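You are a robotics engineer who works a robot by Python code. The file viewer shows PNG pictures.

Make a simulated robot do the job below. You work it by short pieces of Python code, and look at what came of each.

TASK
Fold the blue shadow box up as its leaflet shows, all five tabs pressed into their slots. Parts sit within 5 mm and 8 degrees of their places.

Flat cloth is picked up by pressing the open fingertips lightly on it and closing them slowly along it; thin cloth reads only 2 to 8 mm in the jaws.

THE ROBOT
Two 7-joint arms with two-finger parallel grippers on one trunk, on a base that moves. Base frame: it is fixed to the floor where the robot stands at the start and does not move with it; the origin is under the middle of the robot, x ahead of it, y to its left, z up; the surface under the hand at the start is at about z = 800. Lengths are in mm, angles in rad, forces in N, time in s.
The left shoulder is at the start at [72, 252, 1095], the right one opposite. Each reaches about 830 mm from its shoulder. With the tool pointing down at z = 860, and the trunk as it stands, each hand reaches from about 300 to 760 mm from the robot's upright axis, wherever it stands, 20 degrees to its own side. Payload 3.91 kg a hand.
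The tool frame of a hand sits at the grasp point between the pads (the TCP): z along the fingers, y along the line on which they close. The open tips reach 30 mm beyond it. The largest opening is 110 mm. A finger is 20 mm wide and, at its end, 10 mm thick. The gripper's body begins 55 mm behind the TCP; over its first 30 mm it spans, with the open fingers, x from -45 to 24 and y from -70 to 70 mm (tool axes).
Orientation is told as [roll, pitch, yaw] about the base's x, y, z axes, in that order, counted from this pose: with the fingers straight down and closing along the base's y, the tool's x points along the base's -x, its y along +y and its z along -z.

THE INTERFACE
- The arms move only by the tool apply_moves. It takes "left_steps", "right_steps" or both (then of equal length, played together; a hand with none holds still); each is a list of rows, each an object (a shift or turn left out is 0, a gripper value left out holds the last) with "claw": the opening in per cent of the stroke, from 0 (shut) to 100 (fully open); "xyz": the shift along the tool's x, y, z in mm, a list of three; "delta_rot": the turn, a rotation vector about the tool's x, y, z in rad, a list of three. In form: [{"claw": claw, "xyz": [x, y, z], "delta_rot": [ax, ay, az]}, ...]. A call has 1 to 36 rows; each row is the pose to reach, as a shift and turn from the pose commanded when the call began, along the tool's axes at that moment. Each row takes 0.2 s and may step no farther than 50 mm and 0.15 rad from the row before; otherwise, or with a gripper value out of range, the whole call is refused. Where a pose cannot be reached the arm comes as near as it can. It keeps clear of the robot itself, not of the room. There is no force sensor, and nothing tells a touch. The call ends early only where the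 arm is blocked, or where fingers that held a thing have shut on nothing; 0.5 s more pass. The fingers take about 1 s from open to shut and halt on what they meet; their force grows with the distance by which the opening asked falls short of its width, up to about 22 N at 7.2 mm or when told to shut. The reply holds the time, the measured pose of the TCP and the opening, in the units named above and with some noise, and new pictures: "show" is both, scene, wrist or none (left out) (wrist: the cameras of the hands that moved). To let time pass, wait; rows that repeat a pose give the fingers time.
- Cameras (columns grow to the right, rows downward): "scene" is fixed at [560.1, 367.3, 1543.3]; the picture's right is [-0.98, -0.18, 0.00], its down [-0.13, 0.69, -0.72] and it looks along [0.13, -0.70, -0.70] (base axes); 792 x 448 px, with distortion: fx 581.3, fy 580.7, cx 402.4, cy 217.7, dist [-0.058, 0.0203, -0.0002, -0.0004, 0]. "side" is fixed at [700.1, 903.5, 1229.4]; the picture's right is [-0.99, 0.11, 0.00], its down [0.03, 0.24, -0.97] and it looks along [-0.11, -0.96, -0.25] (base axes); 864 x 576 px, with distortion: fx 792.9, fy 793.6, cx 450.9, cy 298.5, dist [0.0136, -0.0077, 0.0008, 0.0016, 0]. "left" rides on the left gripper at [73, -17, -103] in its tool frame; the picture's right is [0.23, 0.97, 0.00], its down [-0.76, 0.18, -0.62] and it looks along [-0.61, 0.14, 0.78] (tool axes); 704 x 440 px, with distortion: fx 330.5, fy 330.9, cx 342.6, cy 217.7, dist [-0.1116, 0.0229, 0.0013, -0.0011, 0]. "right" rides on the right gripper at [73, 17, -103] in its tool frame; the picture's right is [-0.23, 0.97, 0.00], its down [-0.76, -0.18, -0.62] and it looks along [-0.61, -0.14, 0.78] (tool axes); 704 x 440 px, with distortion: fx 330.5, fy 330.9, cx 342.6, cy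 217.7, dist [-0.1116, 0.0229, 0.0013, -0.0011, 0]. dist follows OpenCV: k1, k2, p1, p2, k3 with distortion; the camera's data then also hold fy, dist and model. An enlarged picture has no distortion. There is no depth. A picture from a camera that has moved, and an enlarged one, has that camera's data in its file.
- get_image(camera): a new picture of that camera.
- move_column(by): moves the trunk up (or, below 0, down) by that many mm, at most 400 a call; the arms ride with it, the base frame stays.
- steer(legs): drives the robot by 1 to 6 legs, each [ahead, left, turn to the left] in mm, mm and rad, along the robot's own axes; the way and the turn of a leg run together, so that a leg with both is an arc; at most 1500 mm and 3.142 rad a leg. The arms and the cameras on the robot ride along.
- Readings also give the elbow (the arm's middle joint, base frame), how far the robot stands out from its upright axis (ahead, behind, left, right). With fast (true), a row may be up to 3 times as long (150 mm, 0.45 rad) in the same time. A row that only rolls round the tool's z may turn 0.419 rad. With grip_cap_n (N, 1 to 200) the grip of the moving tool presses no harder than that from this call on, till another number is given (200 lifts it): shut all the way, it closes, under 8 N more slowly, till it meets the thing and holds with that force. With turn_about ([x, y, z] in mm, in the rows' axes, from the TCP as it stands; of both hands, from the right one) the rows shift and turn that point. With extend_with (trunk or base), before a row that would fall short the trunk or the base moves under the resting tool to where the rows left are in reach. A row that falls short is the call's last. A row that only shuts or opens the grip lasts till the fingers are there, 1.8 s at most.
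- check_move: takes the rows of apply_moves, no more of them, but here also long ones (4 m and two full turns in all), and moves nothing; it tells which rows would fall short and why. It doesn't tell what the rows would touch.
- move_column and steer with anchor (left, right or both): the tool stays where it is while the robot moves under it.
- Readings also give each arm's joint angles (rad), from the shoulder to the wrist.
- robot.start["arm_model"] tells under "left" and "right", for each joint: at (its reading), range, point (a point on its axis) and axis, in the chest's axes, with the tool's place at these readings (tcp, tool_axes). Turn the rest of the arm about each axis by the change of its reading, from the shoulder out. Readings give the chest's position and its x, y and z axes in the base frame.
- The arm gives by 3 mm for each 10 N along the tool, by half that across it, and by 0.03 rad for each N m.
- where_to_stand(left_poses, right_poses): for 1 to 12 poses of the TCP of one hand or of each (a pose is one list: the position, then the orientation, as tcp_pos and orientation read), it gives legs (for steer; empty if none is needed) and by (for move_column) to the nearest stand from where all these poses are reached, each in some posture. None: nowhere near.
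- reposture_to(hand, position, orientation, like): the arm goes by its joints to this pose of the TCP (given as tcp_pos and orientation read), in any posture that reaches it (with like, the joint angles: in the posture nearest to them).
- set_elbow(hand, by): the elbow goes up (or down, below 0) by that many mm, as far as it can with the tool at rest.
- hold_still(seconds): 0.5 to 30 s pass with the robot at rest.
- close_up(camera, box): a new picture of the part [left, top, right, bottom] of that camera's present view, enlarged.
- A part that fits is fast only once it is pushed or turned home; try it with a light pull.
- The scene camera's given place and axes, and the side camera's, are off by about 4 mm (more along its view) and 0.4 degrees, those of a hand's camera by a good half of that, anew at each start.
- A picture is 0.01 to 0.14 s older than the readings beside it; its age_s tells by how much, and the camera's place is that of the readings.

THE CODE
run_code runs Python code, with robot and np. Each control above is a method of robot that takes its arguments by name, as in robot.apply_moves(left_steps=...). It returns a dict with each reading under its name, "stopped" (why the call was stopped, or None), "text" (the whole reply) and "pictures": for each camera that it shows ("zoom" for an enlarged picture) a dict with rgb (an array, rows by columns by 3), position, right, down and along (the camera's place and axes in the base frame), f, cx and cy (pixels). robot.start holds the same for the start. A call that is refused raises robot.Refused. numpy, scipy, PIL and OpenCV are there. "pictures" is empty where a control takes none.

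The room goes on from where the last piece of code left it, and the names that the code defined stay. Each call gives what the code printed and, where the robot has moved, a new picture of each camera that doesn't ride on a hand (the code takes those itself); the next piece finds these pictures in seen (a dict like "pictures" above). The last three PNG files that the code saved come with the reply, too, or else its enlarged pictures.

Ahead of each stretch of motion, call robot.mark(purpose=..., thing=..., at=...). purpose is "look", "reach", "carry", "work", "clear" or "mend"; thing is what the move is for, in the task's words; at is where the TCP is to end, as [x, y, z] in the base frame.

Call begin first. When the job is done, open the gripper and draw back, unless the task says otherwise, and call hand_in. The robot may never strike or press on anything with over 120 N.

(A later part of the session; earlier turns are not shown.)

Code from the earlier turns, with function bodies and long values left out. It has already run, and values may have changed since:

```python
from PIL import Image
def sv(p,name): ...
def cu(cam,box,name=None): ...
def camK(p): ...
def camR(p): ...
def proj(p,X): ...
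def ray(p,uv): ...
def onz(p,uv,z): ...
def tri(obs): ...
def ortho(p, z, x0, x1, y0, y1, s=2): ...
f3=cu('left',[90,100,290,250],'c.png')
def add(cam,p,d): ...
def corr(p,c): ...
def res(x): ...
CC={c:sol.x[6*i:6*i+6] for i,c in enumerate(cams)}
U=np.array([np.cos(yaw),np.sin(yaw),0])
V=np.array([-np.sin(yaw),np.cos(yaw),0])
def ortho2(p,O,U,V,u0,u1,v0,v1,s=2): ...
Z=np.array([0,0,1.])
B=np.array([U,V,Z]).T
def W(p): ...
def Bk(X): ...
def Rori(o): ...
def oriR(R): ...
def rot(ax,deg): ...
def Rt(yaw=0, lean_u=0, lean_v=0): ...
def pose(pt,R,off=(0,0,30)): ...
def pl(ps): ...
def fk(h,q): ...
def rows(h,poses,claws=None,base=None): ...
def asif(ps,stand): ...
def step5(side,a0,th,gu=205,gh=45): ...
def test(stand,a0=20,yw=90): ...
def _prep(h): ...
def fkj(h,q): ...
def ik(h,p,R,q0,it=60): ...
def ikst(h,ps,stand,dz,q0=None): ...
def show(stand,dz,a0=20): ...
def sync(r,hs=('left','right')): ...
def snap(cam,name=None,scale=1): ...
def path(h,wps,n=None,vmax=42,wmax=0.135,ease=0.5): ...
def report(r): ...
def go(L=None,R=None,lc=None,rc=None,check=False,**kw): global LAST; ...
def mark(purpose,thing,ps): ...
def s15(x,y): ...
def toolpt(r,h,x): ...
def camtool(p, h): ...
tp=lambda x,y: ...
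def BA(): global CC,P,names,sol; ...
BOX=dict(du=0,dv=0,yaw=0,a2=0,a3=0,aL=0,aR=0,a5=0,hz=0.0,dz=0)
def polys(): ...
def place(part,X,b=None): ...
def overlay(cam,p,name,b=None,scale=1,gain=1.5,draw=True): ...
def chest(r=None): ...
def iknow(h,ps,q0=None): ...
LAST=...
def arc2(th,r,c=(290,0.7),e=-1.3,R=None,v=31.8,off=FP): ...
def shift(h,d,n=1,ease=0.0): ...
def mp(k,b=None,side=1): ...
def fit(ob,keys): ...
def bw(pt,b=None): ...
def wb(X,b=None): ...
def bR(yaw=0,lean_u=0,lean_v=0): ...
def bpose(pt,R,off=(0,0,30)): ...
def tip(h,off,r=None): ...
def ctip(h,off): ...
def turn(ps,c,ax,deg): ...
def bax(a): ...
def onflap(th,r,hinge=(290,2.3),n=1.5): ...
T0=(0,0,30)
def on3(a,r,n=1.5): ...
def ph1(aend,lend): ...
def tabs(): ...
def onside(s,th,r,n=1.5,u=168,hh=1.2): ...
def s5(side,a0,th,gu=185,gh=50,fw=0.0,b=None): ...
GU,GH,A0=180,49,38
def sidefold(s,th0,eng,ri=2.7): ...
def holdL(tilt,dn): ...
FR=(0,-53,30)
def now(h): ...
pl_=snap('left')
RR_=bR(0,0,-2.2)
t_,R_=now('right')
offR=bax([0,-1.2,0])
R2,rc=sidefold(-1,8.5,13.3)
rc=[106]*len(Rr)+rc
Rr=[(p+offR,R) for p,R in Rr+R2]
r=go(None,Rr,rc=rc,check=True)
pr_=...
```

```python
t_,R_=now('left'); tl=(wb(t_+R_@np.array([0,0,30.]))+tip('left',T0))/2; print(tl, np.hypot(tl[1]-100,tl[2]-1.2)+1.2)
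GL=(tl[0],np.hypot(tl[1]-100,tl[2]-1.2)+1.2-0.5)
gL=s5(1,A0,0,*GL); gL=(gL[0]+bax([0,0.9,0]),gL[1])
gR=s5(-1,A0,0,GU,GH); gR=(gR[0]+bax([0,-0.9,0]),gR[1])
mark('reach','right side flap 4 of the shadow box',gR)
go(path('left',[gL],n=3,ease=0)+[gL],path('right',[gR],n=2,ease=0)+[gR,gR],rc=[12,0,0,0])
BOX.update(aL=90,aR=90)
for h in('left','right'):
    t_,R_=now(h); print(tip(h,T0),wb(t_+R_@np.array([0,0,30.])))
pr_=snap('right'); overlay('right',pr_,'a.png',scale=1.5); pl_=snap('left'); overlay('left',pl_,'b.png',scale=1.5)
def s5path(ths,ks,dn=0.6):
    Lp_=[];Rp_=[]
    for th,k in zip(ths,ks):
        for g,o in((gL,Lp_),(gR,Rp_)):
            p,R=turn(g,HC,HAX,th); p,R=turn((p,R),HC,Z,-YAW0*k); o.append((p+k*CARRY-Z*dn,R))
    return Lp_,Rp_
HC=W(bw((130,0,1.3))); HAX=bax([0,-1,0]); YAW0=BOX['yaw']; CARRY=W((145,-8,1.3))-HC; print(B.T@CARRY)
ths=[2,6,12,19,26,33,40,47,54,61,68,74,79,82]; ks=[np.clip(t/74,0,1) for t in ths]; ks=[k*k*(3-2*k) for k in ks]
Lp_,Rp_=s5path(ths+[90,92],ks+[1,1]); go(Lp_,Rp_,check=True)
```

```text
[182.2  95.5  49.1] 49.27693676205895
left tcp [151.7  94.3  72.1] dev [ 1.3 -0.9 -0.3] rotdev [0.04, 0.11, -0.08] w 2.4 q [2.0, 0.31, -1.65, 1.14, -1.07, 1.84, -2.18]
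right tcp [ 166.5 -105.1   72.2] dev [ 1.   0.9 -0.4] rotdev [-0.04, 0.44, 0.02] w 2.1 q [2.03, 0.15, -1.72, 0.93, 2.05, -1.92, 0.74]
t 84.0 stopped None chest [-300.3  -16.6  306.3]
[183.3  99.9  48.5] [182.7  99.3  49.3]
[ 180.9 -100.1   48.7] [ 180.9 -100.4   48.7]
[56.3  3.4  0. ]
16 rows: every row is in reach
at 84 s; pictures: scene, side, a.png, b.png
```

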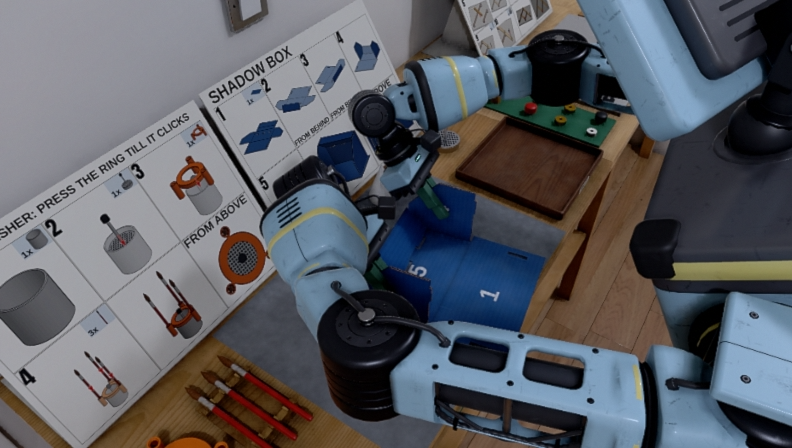

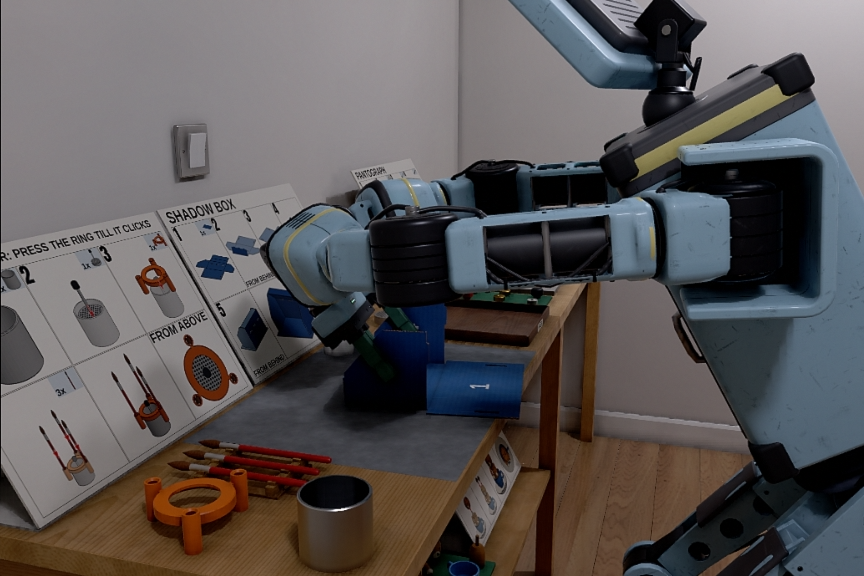

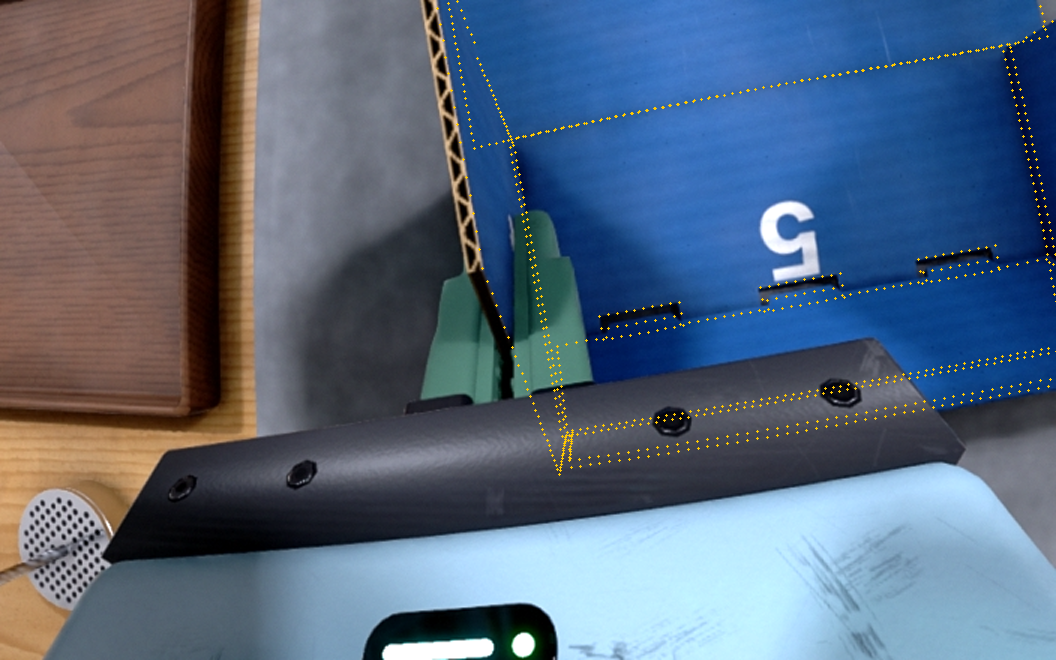

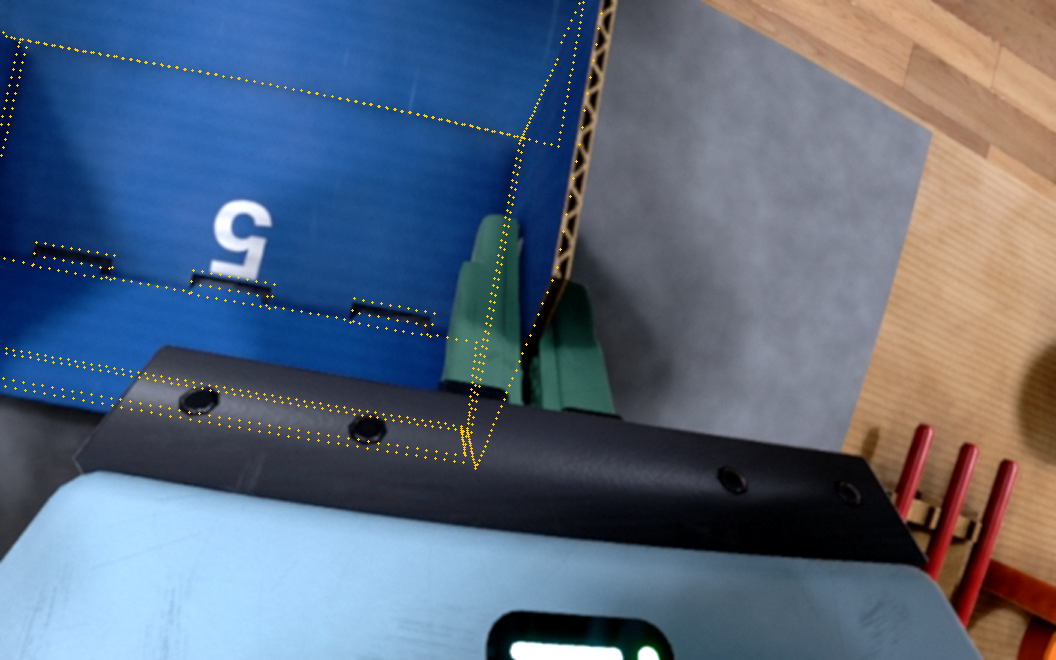

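```python
gL=s5(1,A0,0,180.2,49); gL=(gL[0]+bax([0,0.9,0]),gL[1])
Lp_,Rp_=s5path(ths,ks)
mark('work','back panel 5 of the shadow box',Rp_[-1]); go(Lp_,Rp_)
BOX.update(du=15,dv=-8,yaw=0,a5=82)
pr_=snap('right'); overlay('right',pr_,'a.png',scale=1.5); pl_=snap('left'); overlay('left',pl_,'b.png',scale=1.5)
a1=cu('side',[330,290,546,434]); overlay('side',a1,'c.png',gain=2.0)
```

```text
left tcp [84.2 91.1 79.9] dev [ 0.3 -1.8  1.3] rotdev [-0.16, -0.23, -0.22] w 2.4 q [2.16, 0.53, -1.95, 2.41, -2.52, 1.59, -1.15]
right tcp [  85.  -110.    80.6] dev [ 1.1 -1.1  2.2] rotdev [0.17, 0.23, 0.16] w 2.1 q [2.2, 0.46, -1.98, 2.38, 0.66, -1.57, 2.04]
t 87.3 stopped None chest [-300.3  -16.7  306.6]
at 87 s; pictures: scene, side, a.png, b.png, c.png
```

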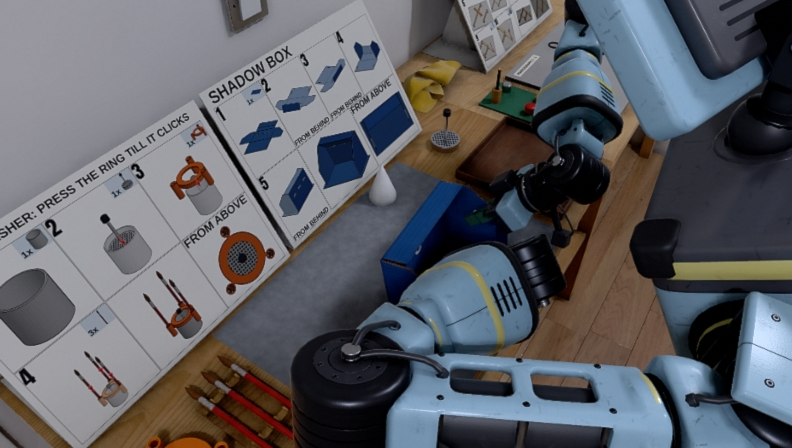

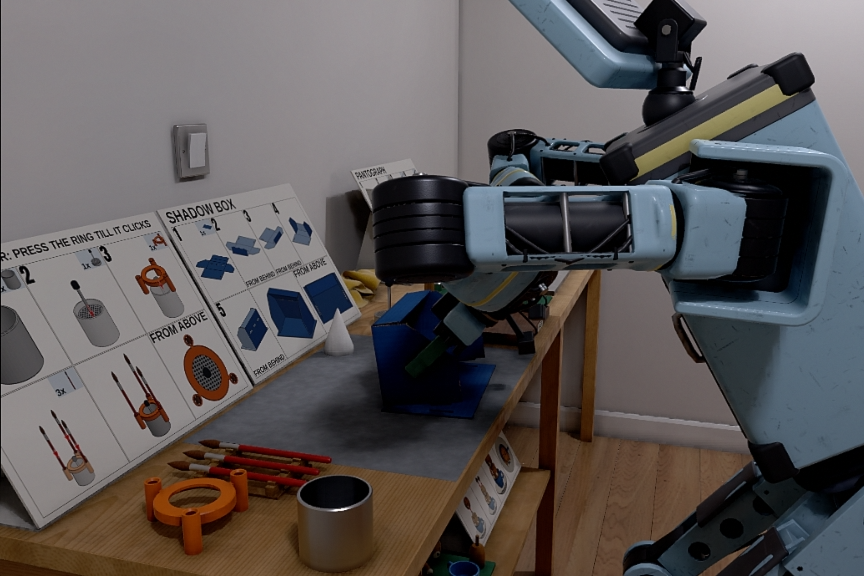

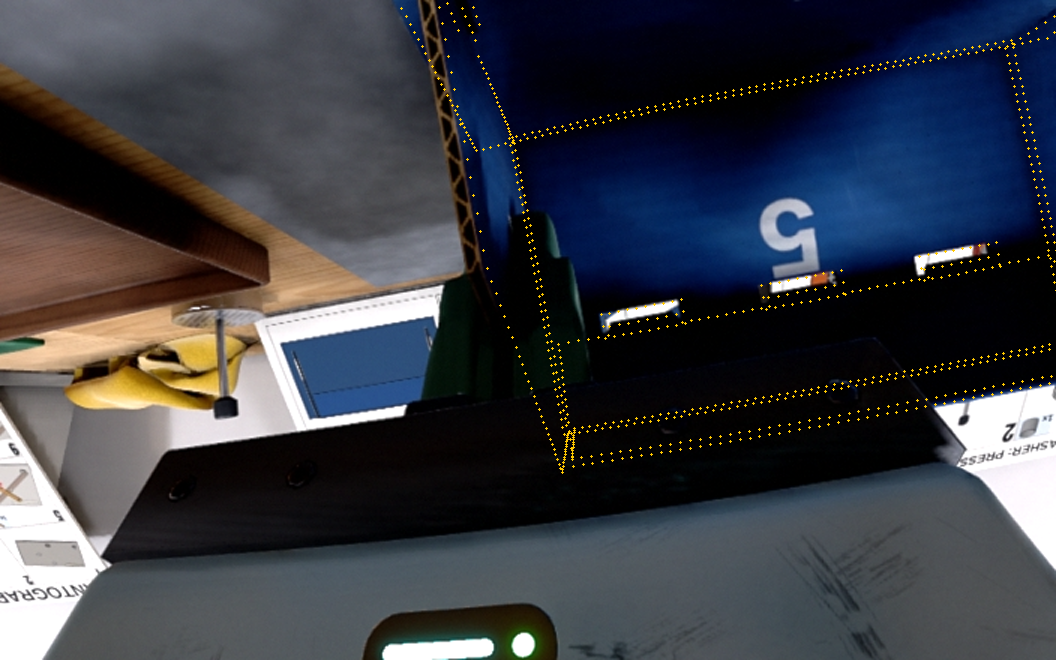

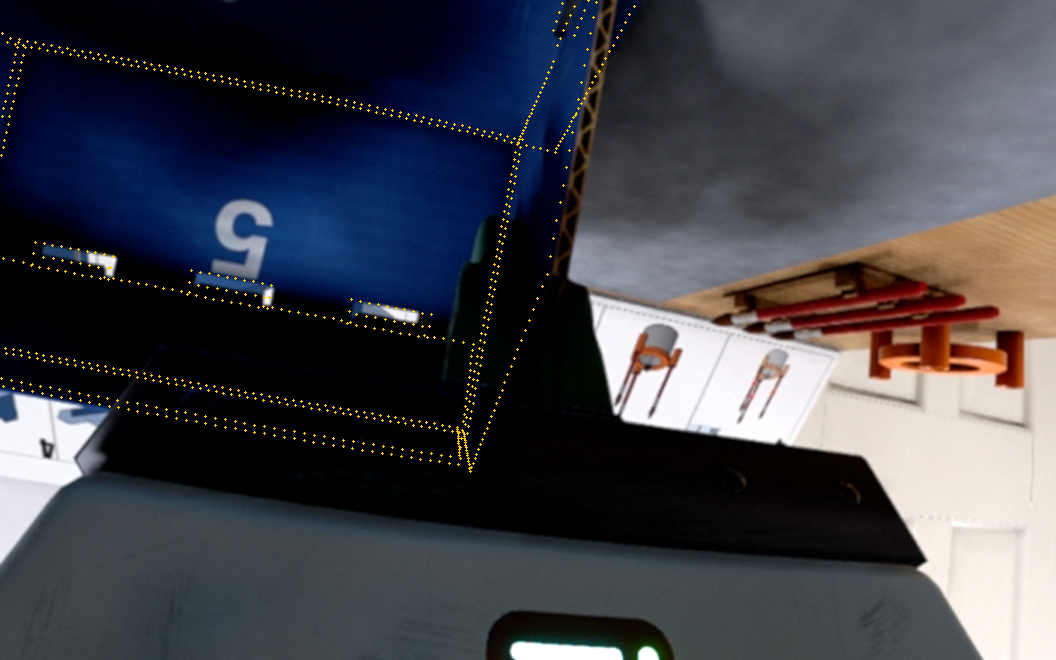

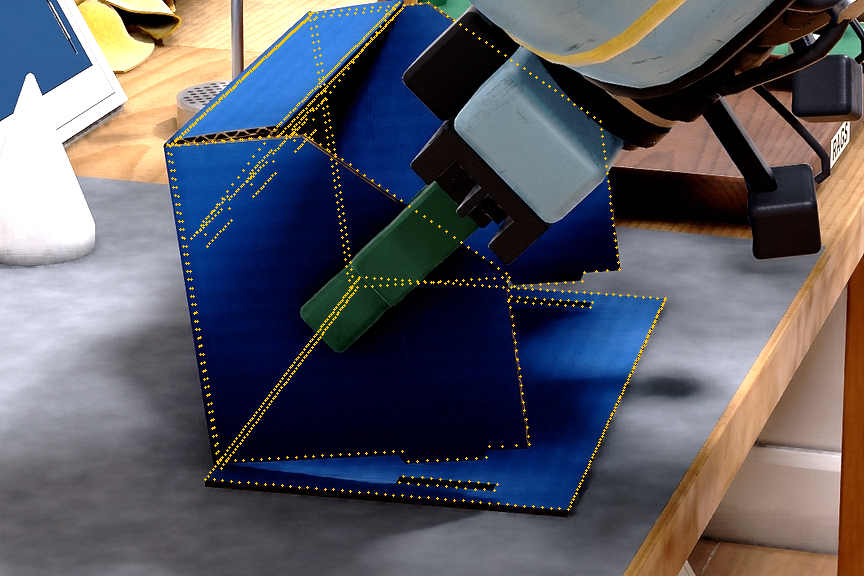

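```python
def gam(p,name,g=0.5): Image.fromarray(np.clip((p['rgb']/255.)**g*255,0,255).astype('uint8')).save(name)
zl=cu('left',[300,0,460,100]); zr=cu('right',[240,0,400,100]); gam(zl,'a.png'); gam(zr,'b.png')
b0=dict(BOX)
fit([('left',pl_,{'l2':s15(555,271),('5',206,-46.5):s15(116,255),('5',206,15.5):s15(273,286),('5',206,77.5):s15(419,312)})],['du','dv','dz','aL']); BOX.update(du=15,dv=-8,dz=0)
fit([('right',pr_,{'r2':s15(480,266),('5',206,-77.5):s15(601,315),('5',206,-15.5):s15(761,286),('5',206,46.5):s15(915,257)})],['du','dv','dz','aR']); BOX.update(du=15,dv=-8,dz=0)
```

```text
{'du': 22.04, 'dv': -11.28, 'yaw': 0, 'a2': 135.5, 'a3': 88.8, 'aL': 86.89, 'aR': 90, 'a5': 82, 'hz': 0.0, 'dz': -1.77}
[-0.  2.  0. -0. -2. -2.  3. -1.]
{'du': 16.83, 'dv': -7.93, 'yaw': 0, 'a2': 135.5, 'a3': 88.8, 'aL': 86.89, 'aR': 89.24, 'a5': 82, 'hz': 0.0, 'dz': -0.38}
[ 0.  1. -0. -1. -1. -1.  1. -1.]
at 87 s; pictures: a.png, b.png
```

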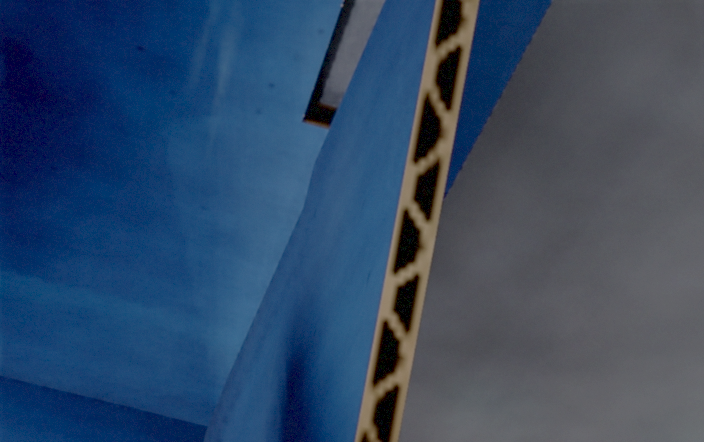

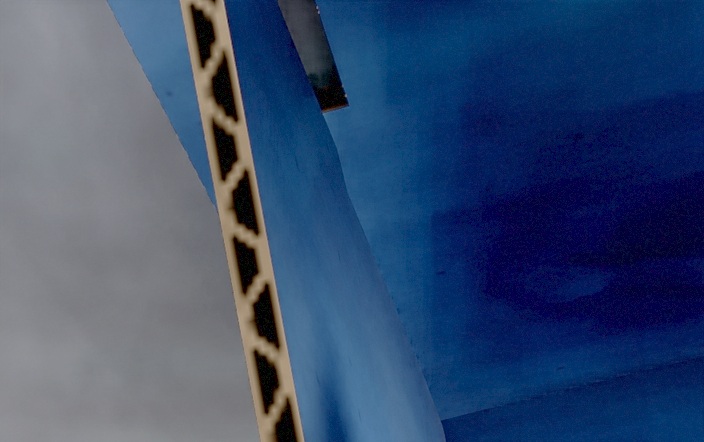

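```python
BOX.update(aL=90,aR=90)
for cam,z_,sl_,tb_,fl_ in[('left',zl,[(303,121),(342,0)],[(316,163),(385,0)],[(551,0),(446,193)]),('right',zr,[(349,106),(317,0)],[(337,148),(277,0)],[(106,0),(213,203)])]:
    q=corr(z_,CC[cam])
    print(cam,'slot',[wb(onz(q,uv,802.4)) for uv in sl_],'tab',wb(onz(q,tb_[0],808.7)),wb(onz(q,tb_[1],811)),'floor edge',[wb(onz(q,uv,802.4)) for uv in fl_])
q=corr(f3,CC['left']); print([Bk(onz(q,uv,802)) for uv in[(512,135),(525,141),(497,204),(485,198)]])
```

```text
left slot [array([64.8, 98. ,  2.4]), array([49.3, 97.7,  2.4])] tab [62.2 99.6  8.7] [39.1 99.8 11. ] floor edge [array([ 43.1, 115.4,   2.4]), array([ 69.3, 115.3,   2.4])]
right slot [array([ 65.3, -97.8,   2.4]), array([ 52. , -97.6,   2.4])] tab [ 62.8 -99.4   8.7] [ 41.9 -99.6  11. ] floor edge [array([  45.8, -115.4,    2.4]), array([  73.6, -115.3,    2.4])]
[array([27.8, 98.2,  2. ]), array([ 27.6, 103.7,   2. ]), array([ 62.1, 103.8,   2. ]), array([61.9, 98.4,  2. ])]
at 87 s; pictures: none, as the robot has not moved
```

```python
gL=turn(gL,HC+rot([0,0,1],YAW0)@V*100,rot([0,0,1],YAW0)@U,0.35); gR=turn(gR,HC-rot([0,0,1],YAW0)@V*100,rot([0,0,1],YAW0)@U,-0.35)
Lp_,Rp_=s5path([84.5,86.5,88,89.3,90.5],[1]*5,dn=0.8)
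mark('work','two tabs of the side flaps',Rp_[-1]); go(Lp_,Rp_)
BOX['a5']=90
zl=cu('left',[300,0,460,100]); zr=cu('right',[240,0,400,100]); gam(zl,'a.png'); gam(zr,'b.png')
a1=cu('side',[365,340,509,436]); gam(a1,'c.png')
```

```text
left tcp [73.9 91.2 69.8] dev [ 0.8 -1.2  1.3] rotdev [-0.24, 0.01, 0.02] w 2.4 q [2.11, 0.48, -2.04, 2.45, -2.74, 1.73, -1.04]
right tcp [  73.8 -108.9   71.7] dev [ 0.8 -0.4  3.4] rotdev [0.14, 0.19, 0.24] w 2.1 q [2.14, 0.4, -2.06, 2.42, 0.45, -1.72, 2.14]
t 88.7 stopped None chest [-300.3  -17.   307.2]
at 89 s; pictures: scene, side, a.png, b.png, c.png
```

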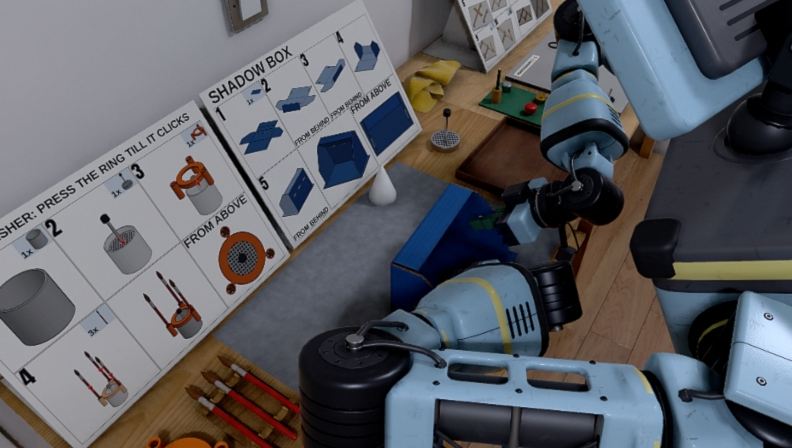

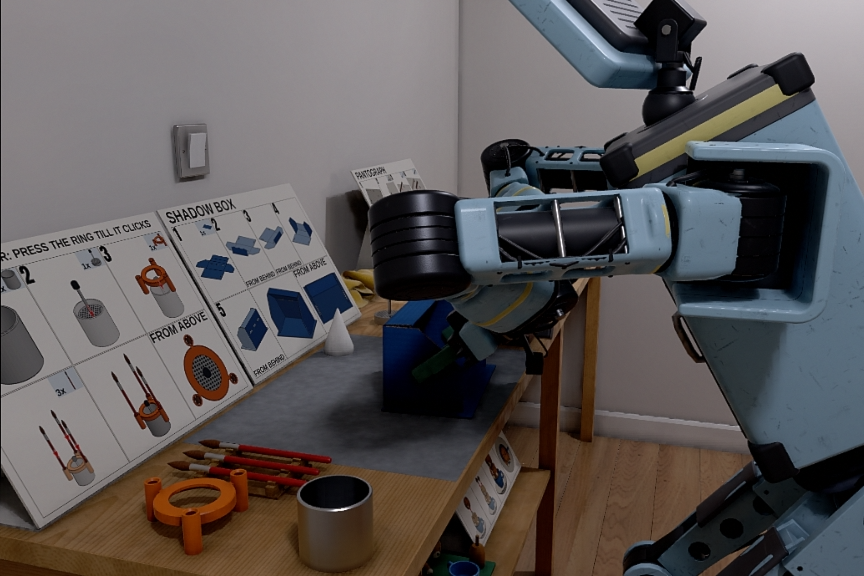

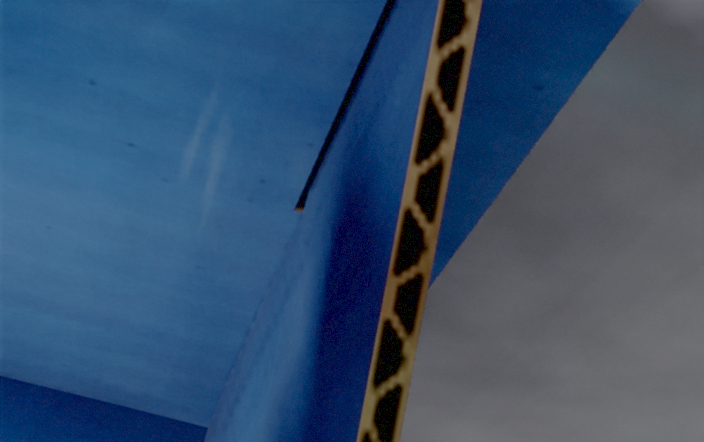

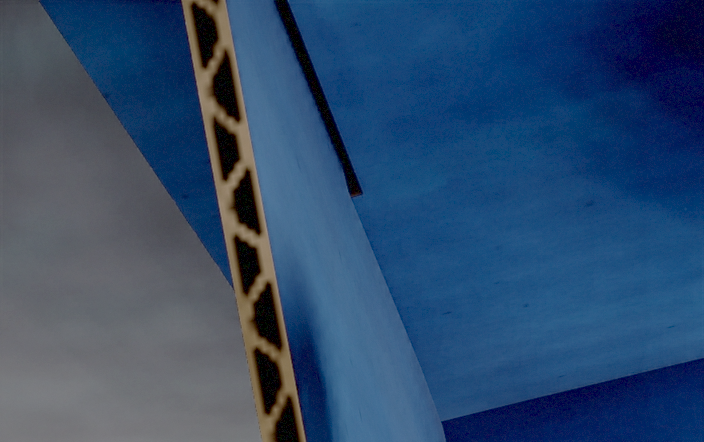

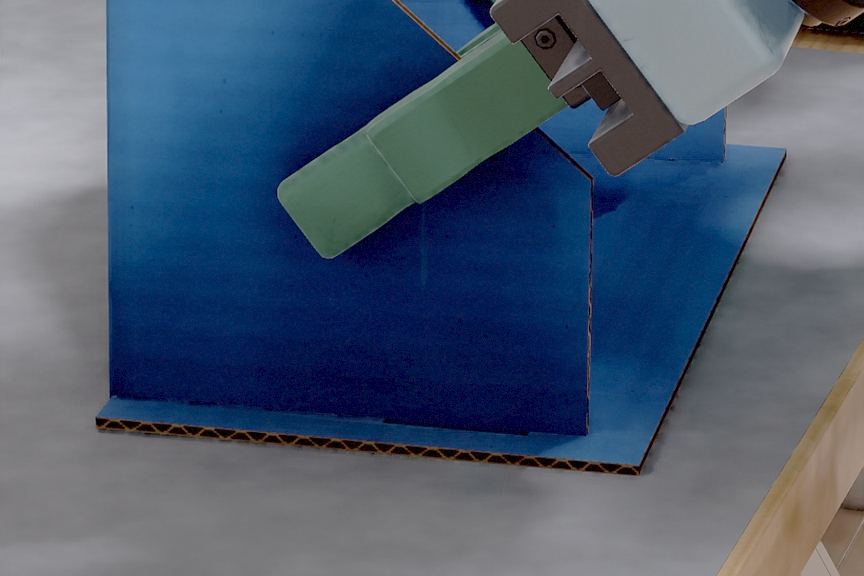

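```python
Lp_=[];Rp_=[]
for th,dn in[(90.7,2.5),(91,4.5),(91,6),(91,6)]:
    a,b=s5path([th],[1],dn=dn); Lp_+=a; Rp_+=[(b[0][0]+Z*1.2,b[0][1])]
mark('work','two tabs of the side flaps',Rp_[-1]); go(Lp_,Rp_)
gam(cu('side',[365,340,509,436]),'a.png')
Lp_=[];Rp_=[]
for th,dn in[(90.3,1.5),(90,-2),(90,-5)]:
    a,b=s5path([th],[1],dn=dn); Lp_+=a; Rp_+=[(b[0][0]+Z*1.2,b[0][1])]
mark('work','light pull on the shadow box tabs',Rp_[-1]); go(Lp_,Rp_)
gam(cu('side',[365,340,509,436]),'b.png')
zl=cu('left',[300,0,460,100]); zr=cu('right',[240,0,400,100]); gam({'rgb':np.hstack([zl['rgb'],zr['rgb']])},'c.png')
```

```text
left tcp [73.4 91.3 69.9] dev [ 0.9 -1.2  7.2] rotdev [-0.2, -0.0, 0.0] w 2.4 q [2.1, 0.47, -2.05, 2.45, -2.75, 1.73, -1.04]
right tcp [  73.4 -108.9   71.8] dev [ 0.9 -0.4  8.1] rotdev [0.1, 0.46, 0.26] w 2.1 q [2.14, 0.4, -2.06, 2.42, 0.44, -1.72, 2.14]
t 89.6 stopped None chest [-302.4  -16.9  307. ]
left tcp [75.2 92.  74.1] dev [ 1.6 -0.5 -0.9] rotdev [-0.14, -0.08, -0.13] w 2.4 q [2.12, 0.48, -2.03, 2.45, -2.72, 1.72, -1.06]
right tcp [  74.9 -107.8   76.4] dev [1.2 0.7 0.4] rotdev [-0.21, 0.26, 0.31] w 2.1 q [2.17, 0.4, -2.05, 2.42, 0.49, -1.71, 2.14]
t 91.1 stopped None chest [-301.   -16.4  307. ]
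at 91 s; pictures: scene, side, a.png, b.png, c.png
```

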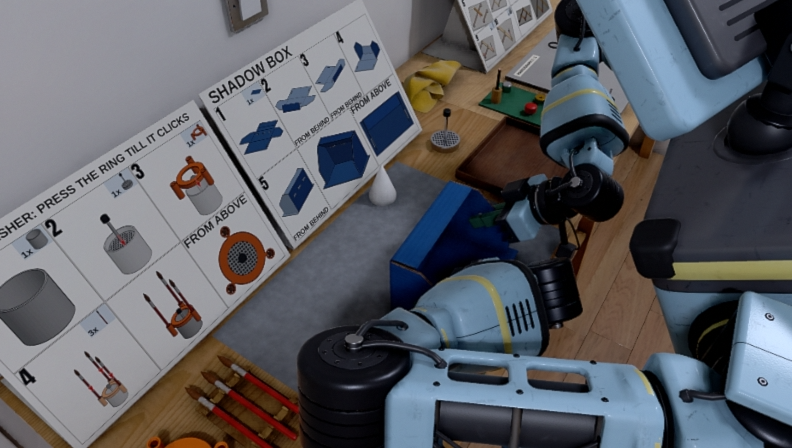

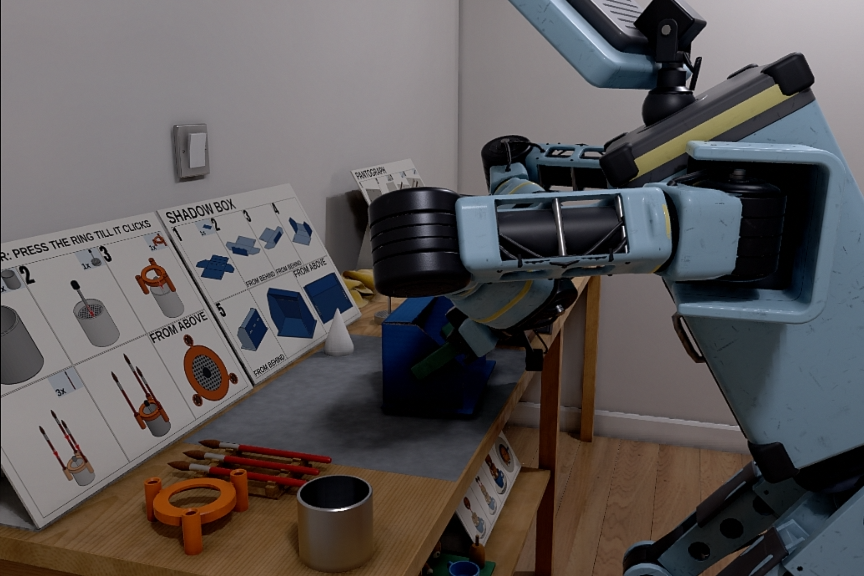

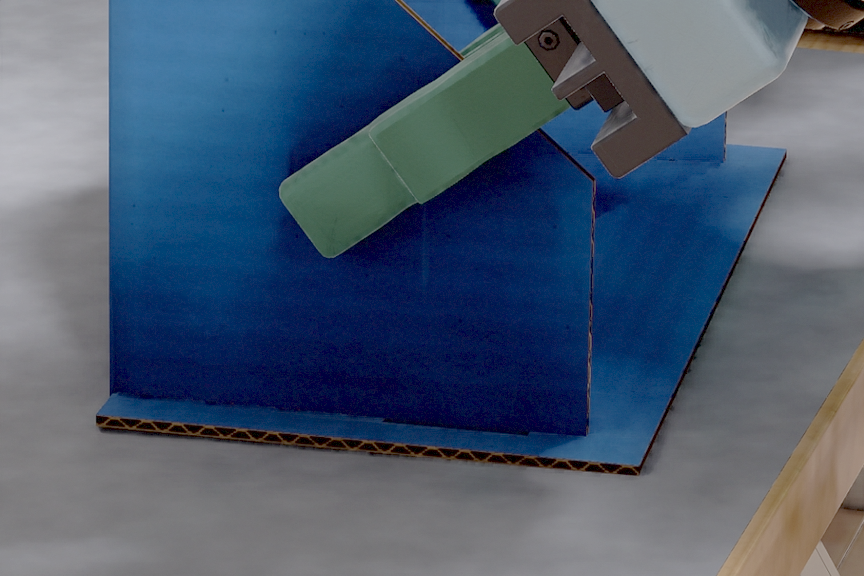

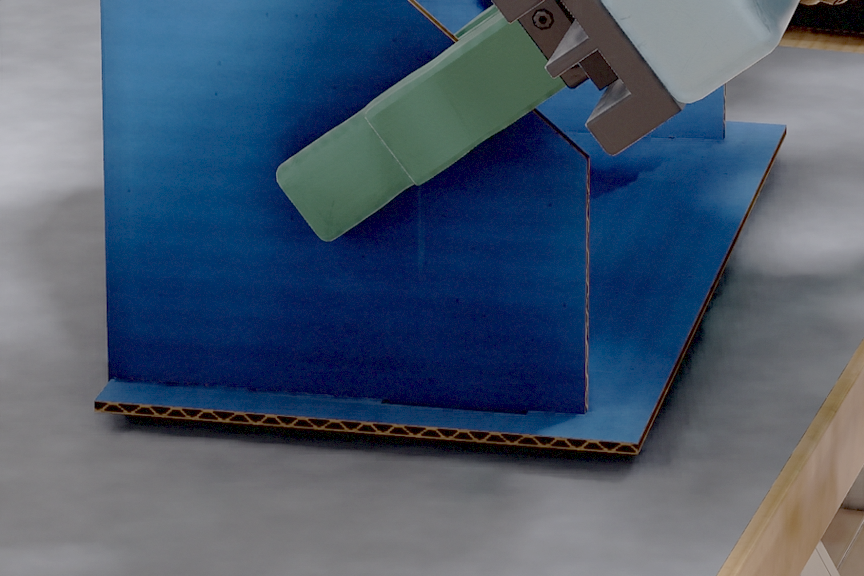

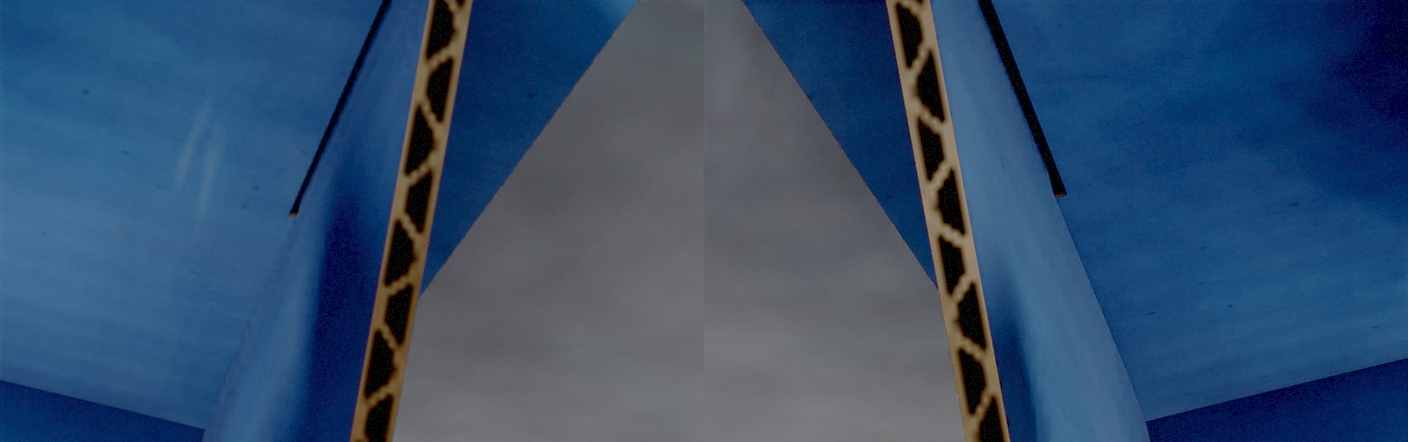

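```python
Lp_=[];Rp_=[]
for th,dn in[(90.2,-2),(90.3,0.3)]:
    a,b=s5path([th],[1],dn=dn); Lp_+=a; Rp_+=[(b[0][0]+Z*1.0,b[0][1])]
Lp_+=[Lp_[-1]]; Rp_+=[Rp_[-1]]
mark('clear','blue shadow box',Rp_[-1]); go(Lp_,Rp_,lc=[None,None,40],rc=[None,None,40])
gam(cu('side',[365,340,509,436]),'b.png')
zl=cu('left',[300,0,460,100]); zr=cu('right',[240,0,400,100]); gam({'rgb':np.hstack([zl['rgb'],zr['rgb']])},'c.png')
if LAST['stopped']: sync(LAST)
def away(h,s): return path(h,[bpose((66,100*s,85),bR(0,-42),T0),bpose((52,102*s,135),bR(0,-28),T0),bpose((45,175*s,185),bR(0,-18),T0)],n=9,ease=0.35)
La,Ra=away('left',1),away('right',-1); print([wb(p+R@np.array([0,-20,30.])) for p,R in La]); go(La,Ra,check=True)
```

```text
left tcp [72.2 90.  70.8] dev [-1.1 -2.5  1.5] rotdev [-0.1, 0.1, -0.09] w 40.3 q [2.1, 0.48, -2.04, 2.45, -2.73, 1.72, -1.05]
right tcp [  75.5 -108.4   71.5] dev [2.2 0.  1.4] rotdev [-0.0, 0.28, 0.23] w 40.4 q [2.15, 0.4, -2.06, 2.42, 0.46, -1.71, 2.15]
t 92.2 stopped None chest [-301.   -16.4  307. ]
[array([76.7, 80.2, 60.9]), array([70.7, 79.9, 73.3]), array([64.4, 80.1, 89.6]), array([ 58. ,  80.2, 110.5]), array([ 52.6,  81.6, 132.2]), array([ 49.6,  91.8, 150.9]), array([ 47.3, 112.9, 165.7]), array([ 45.8, 134.9, 176.6]), array([ 45., 155., 185.])]
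9 rows: every row is in reach
at 92 s; pictures: scene, side, b.png, c.png
```

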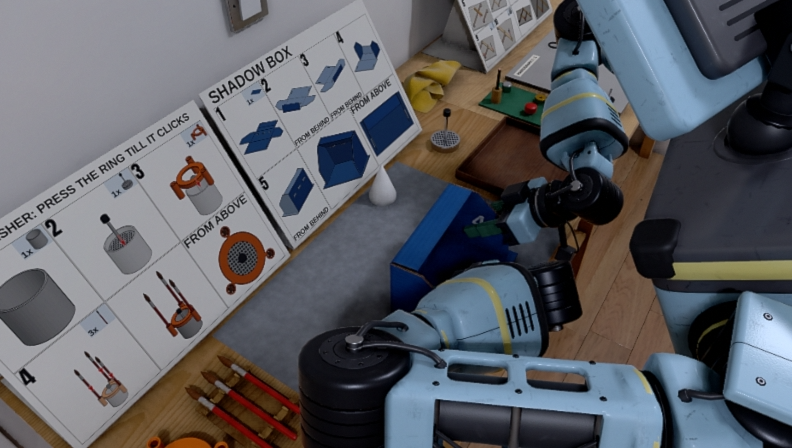

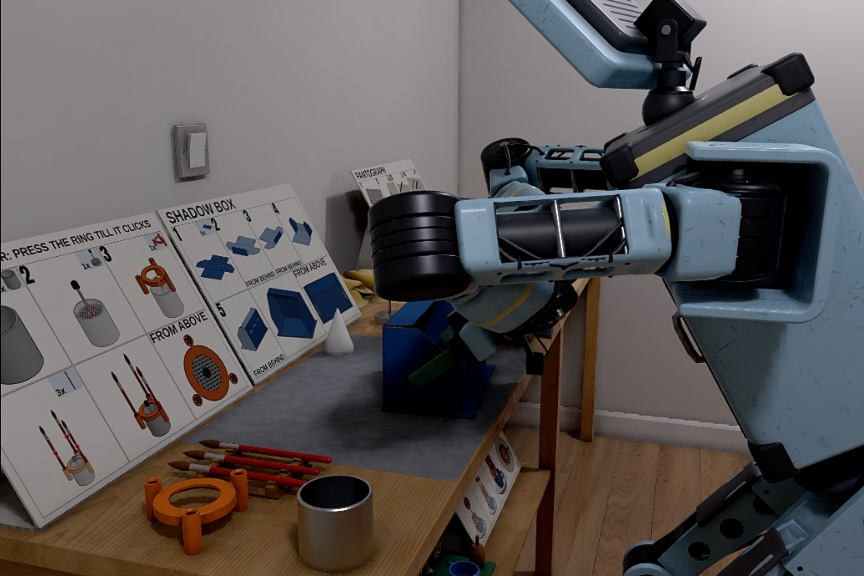

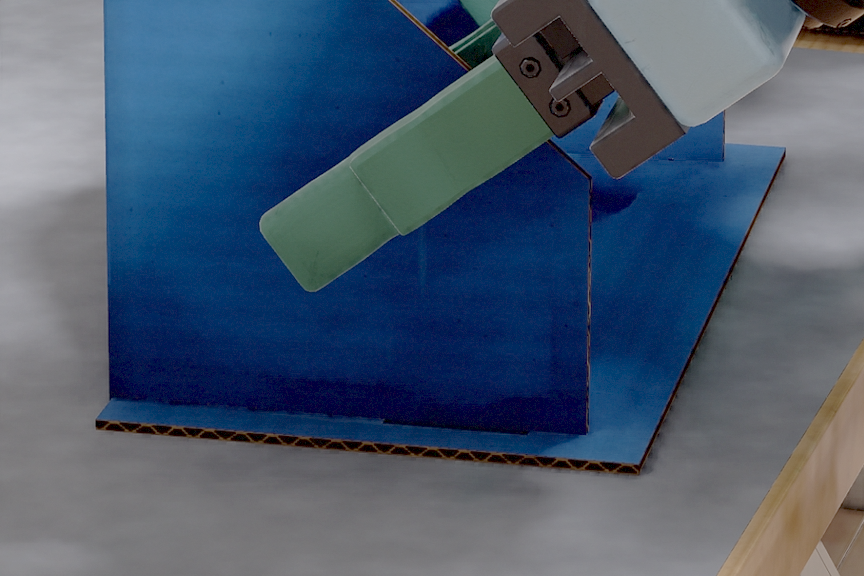

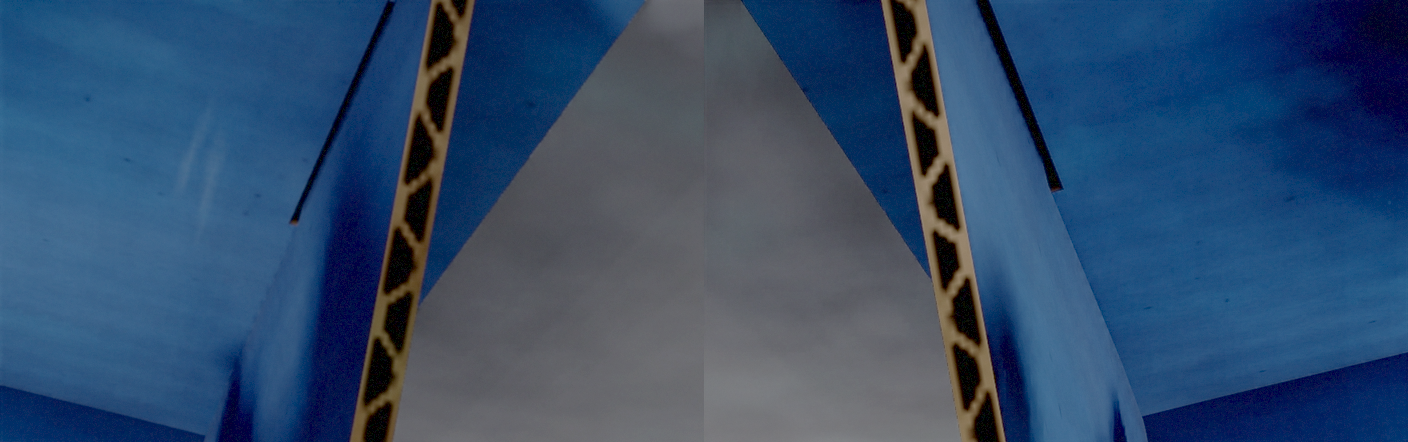

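```python
cl=[None]*6+[110]*3
mark('clear','blue shadow box',Ra[-1]); go(La,Ra,lc=cl,rc=cl)
a1=cu('side',[340,285,556,429]); overlay('side',a1,'a.png',gain=2.2)
pl_=snap('left'); pr_=snap('right'); overlay('left',pl_,'b.png',scale=1.5); overlay('right',pr_,'c.png',scale=1.5)
```

```text
left tcp [ 49.5 164.5 213.7] dev [-1.2 -2.5  0.2] rotdev [-0.05, 0.01, -0.19] w 109.9 q [2.39, 0.86, -1.52, 2.36, -1.56, 1.6, -1.65]
right tcp [  53.8 -184.1  214. ] dev [ 3.1 -1.1  0.5] rotdev [0.22, 0.35, 0.41] w 109.9 q [2.42, 0.82, -1.56, 2.33, 1.6, -1.57, 1.51]
t 94.5 stopped None chest [-301.2  -16.6  307.4]
at 94 s; pictures: scene, side, a.png, b.png, c.png
```

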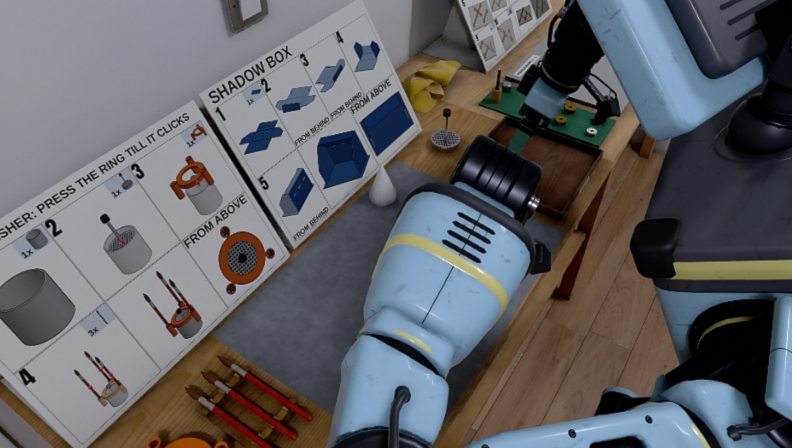

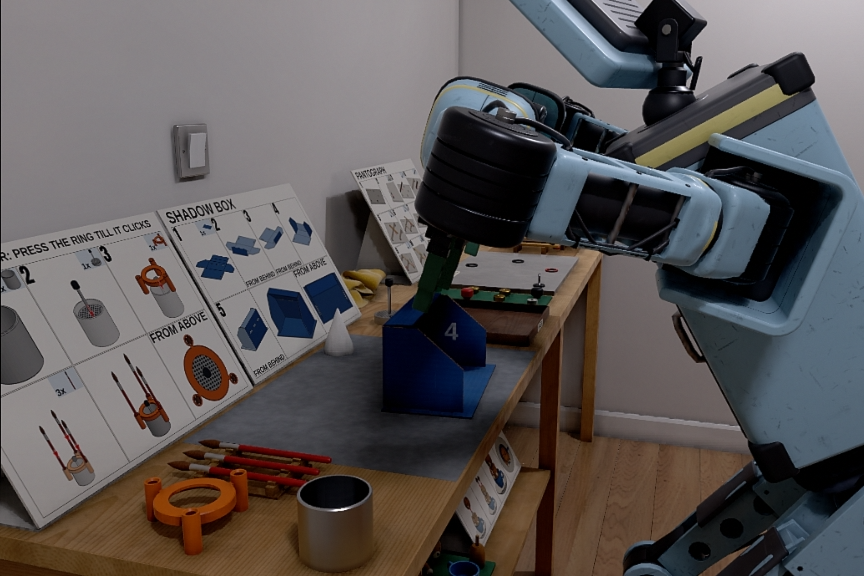

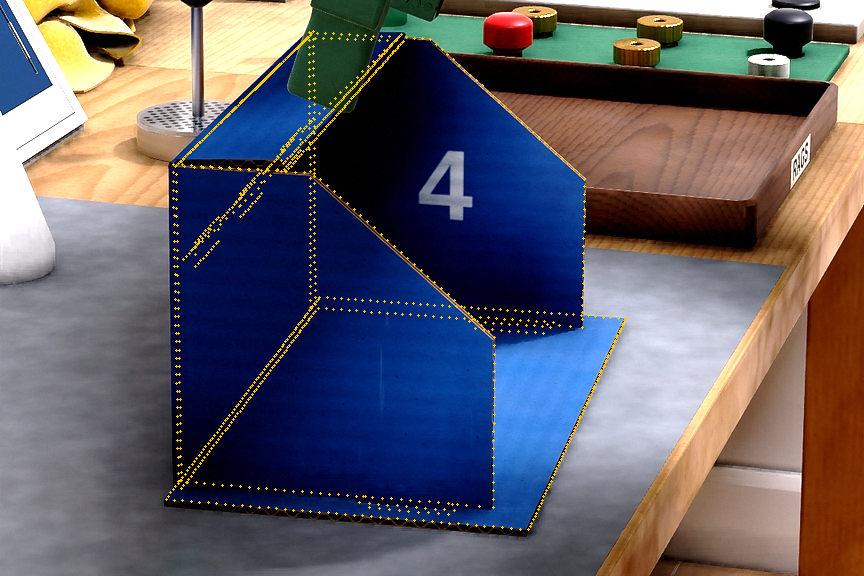

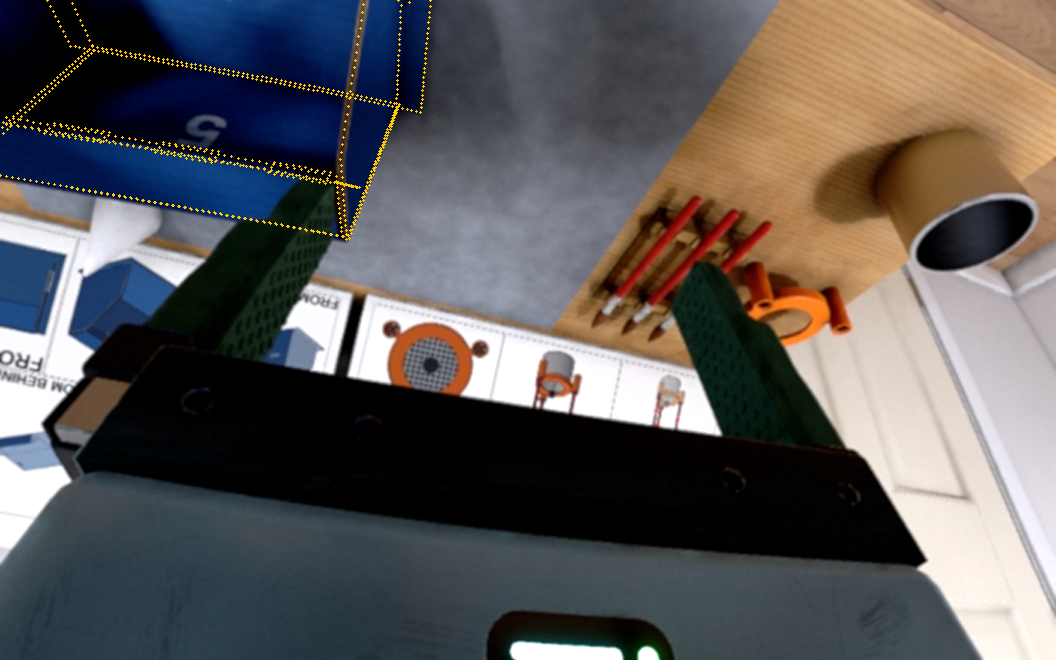

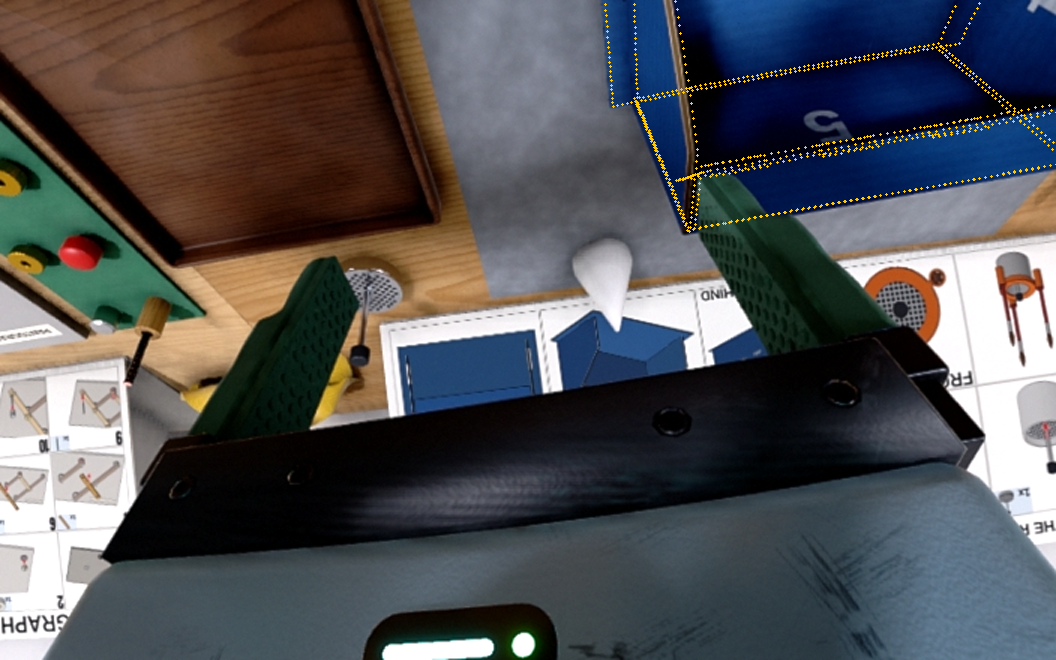

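Request:
hand_in()

```text
Handed in.
```

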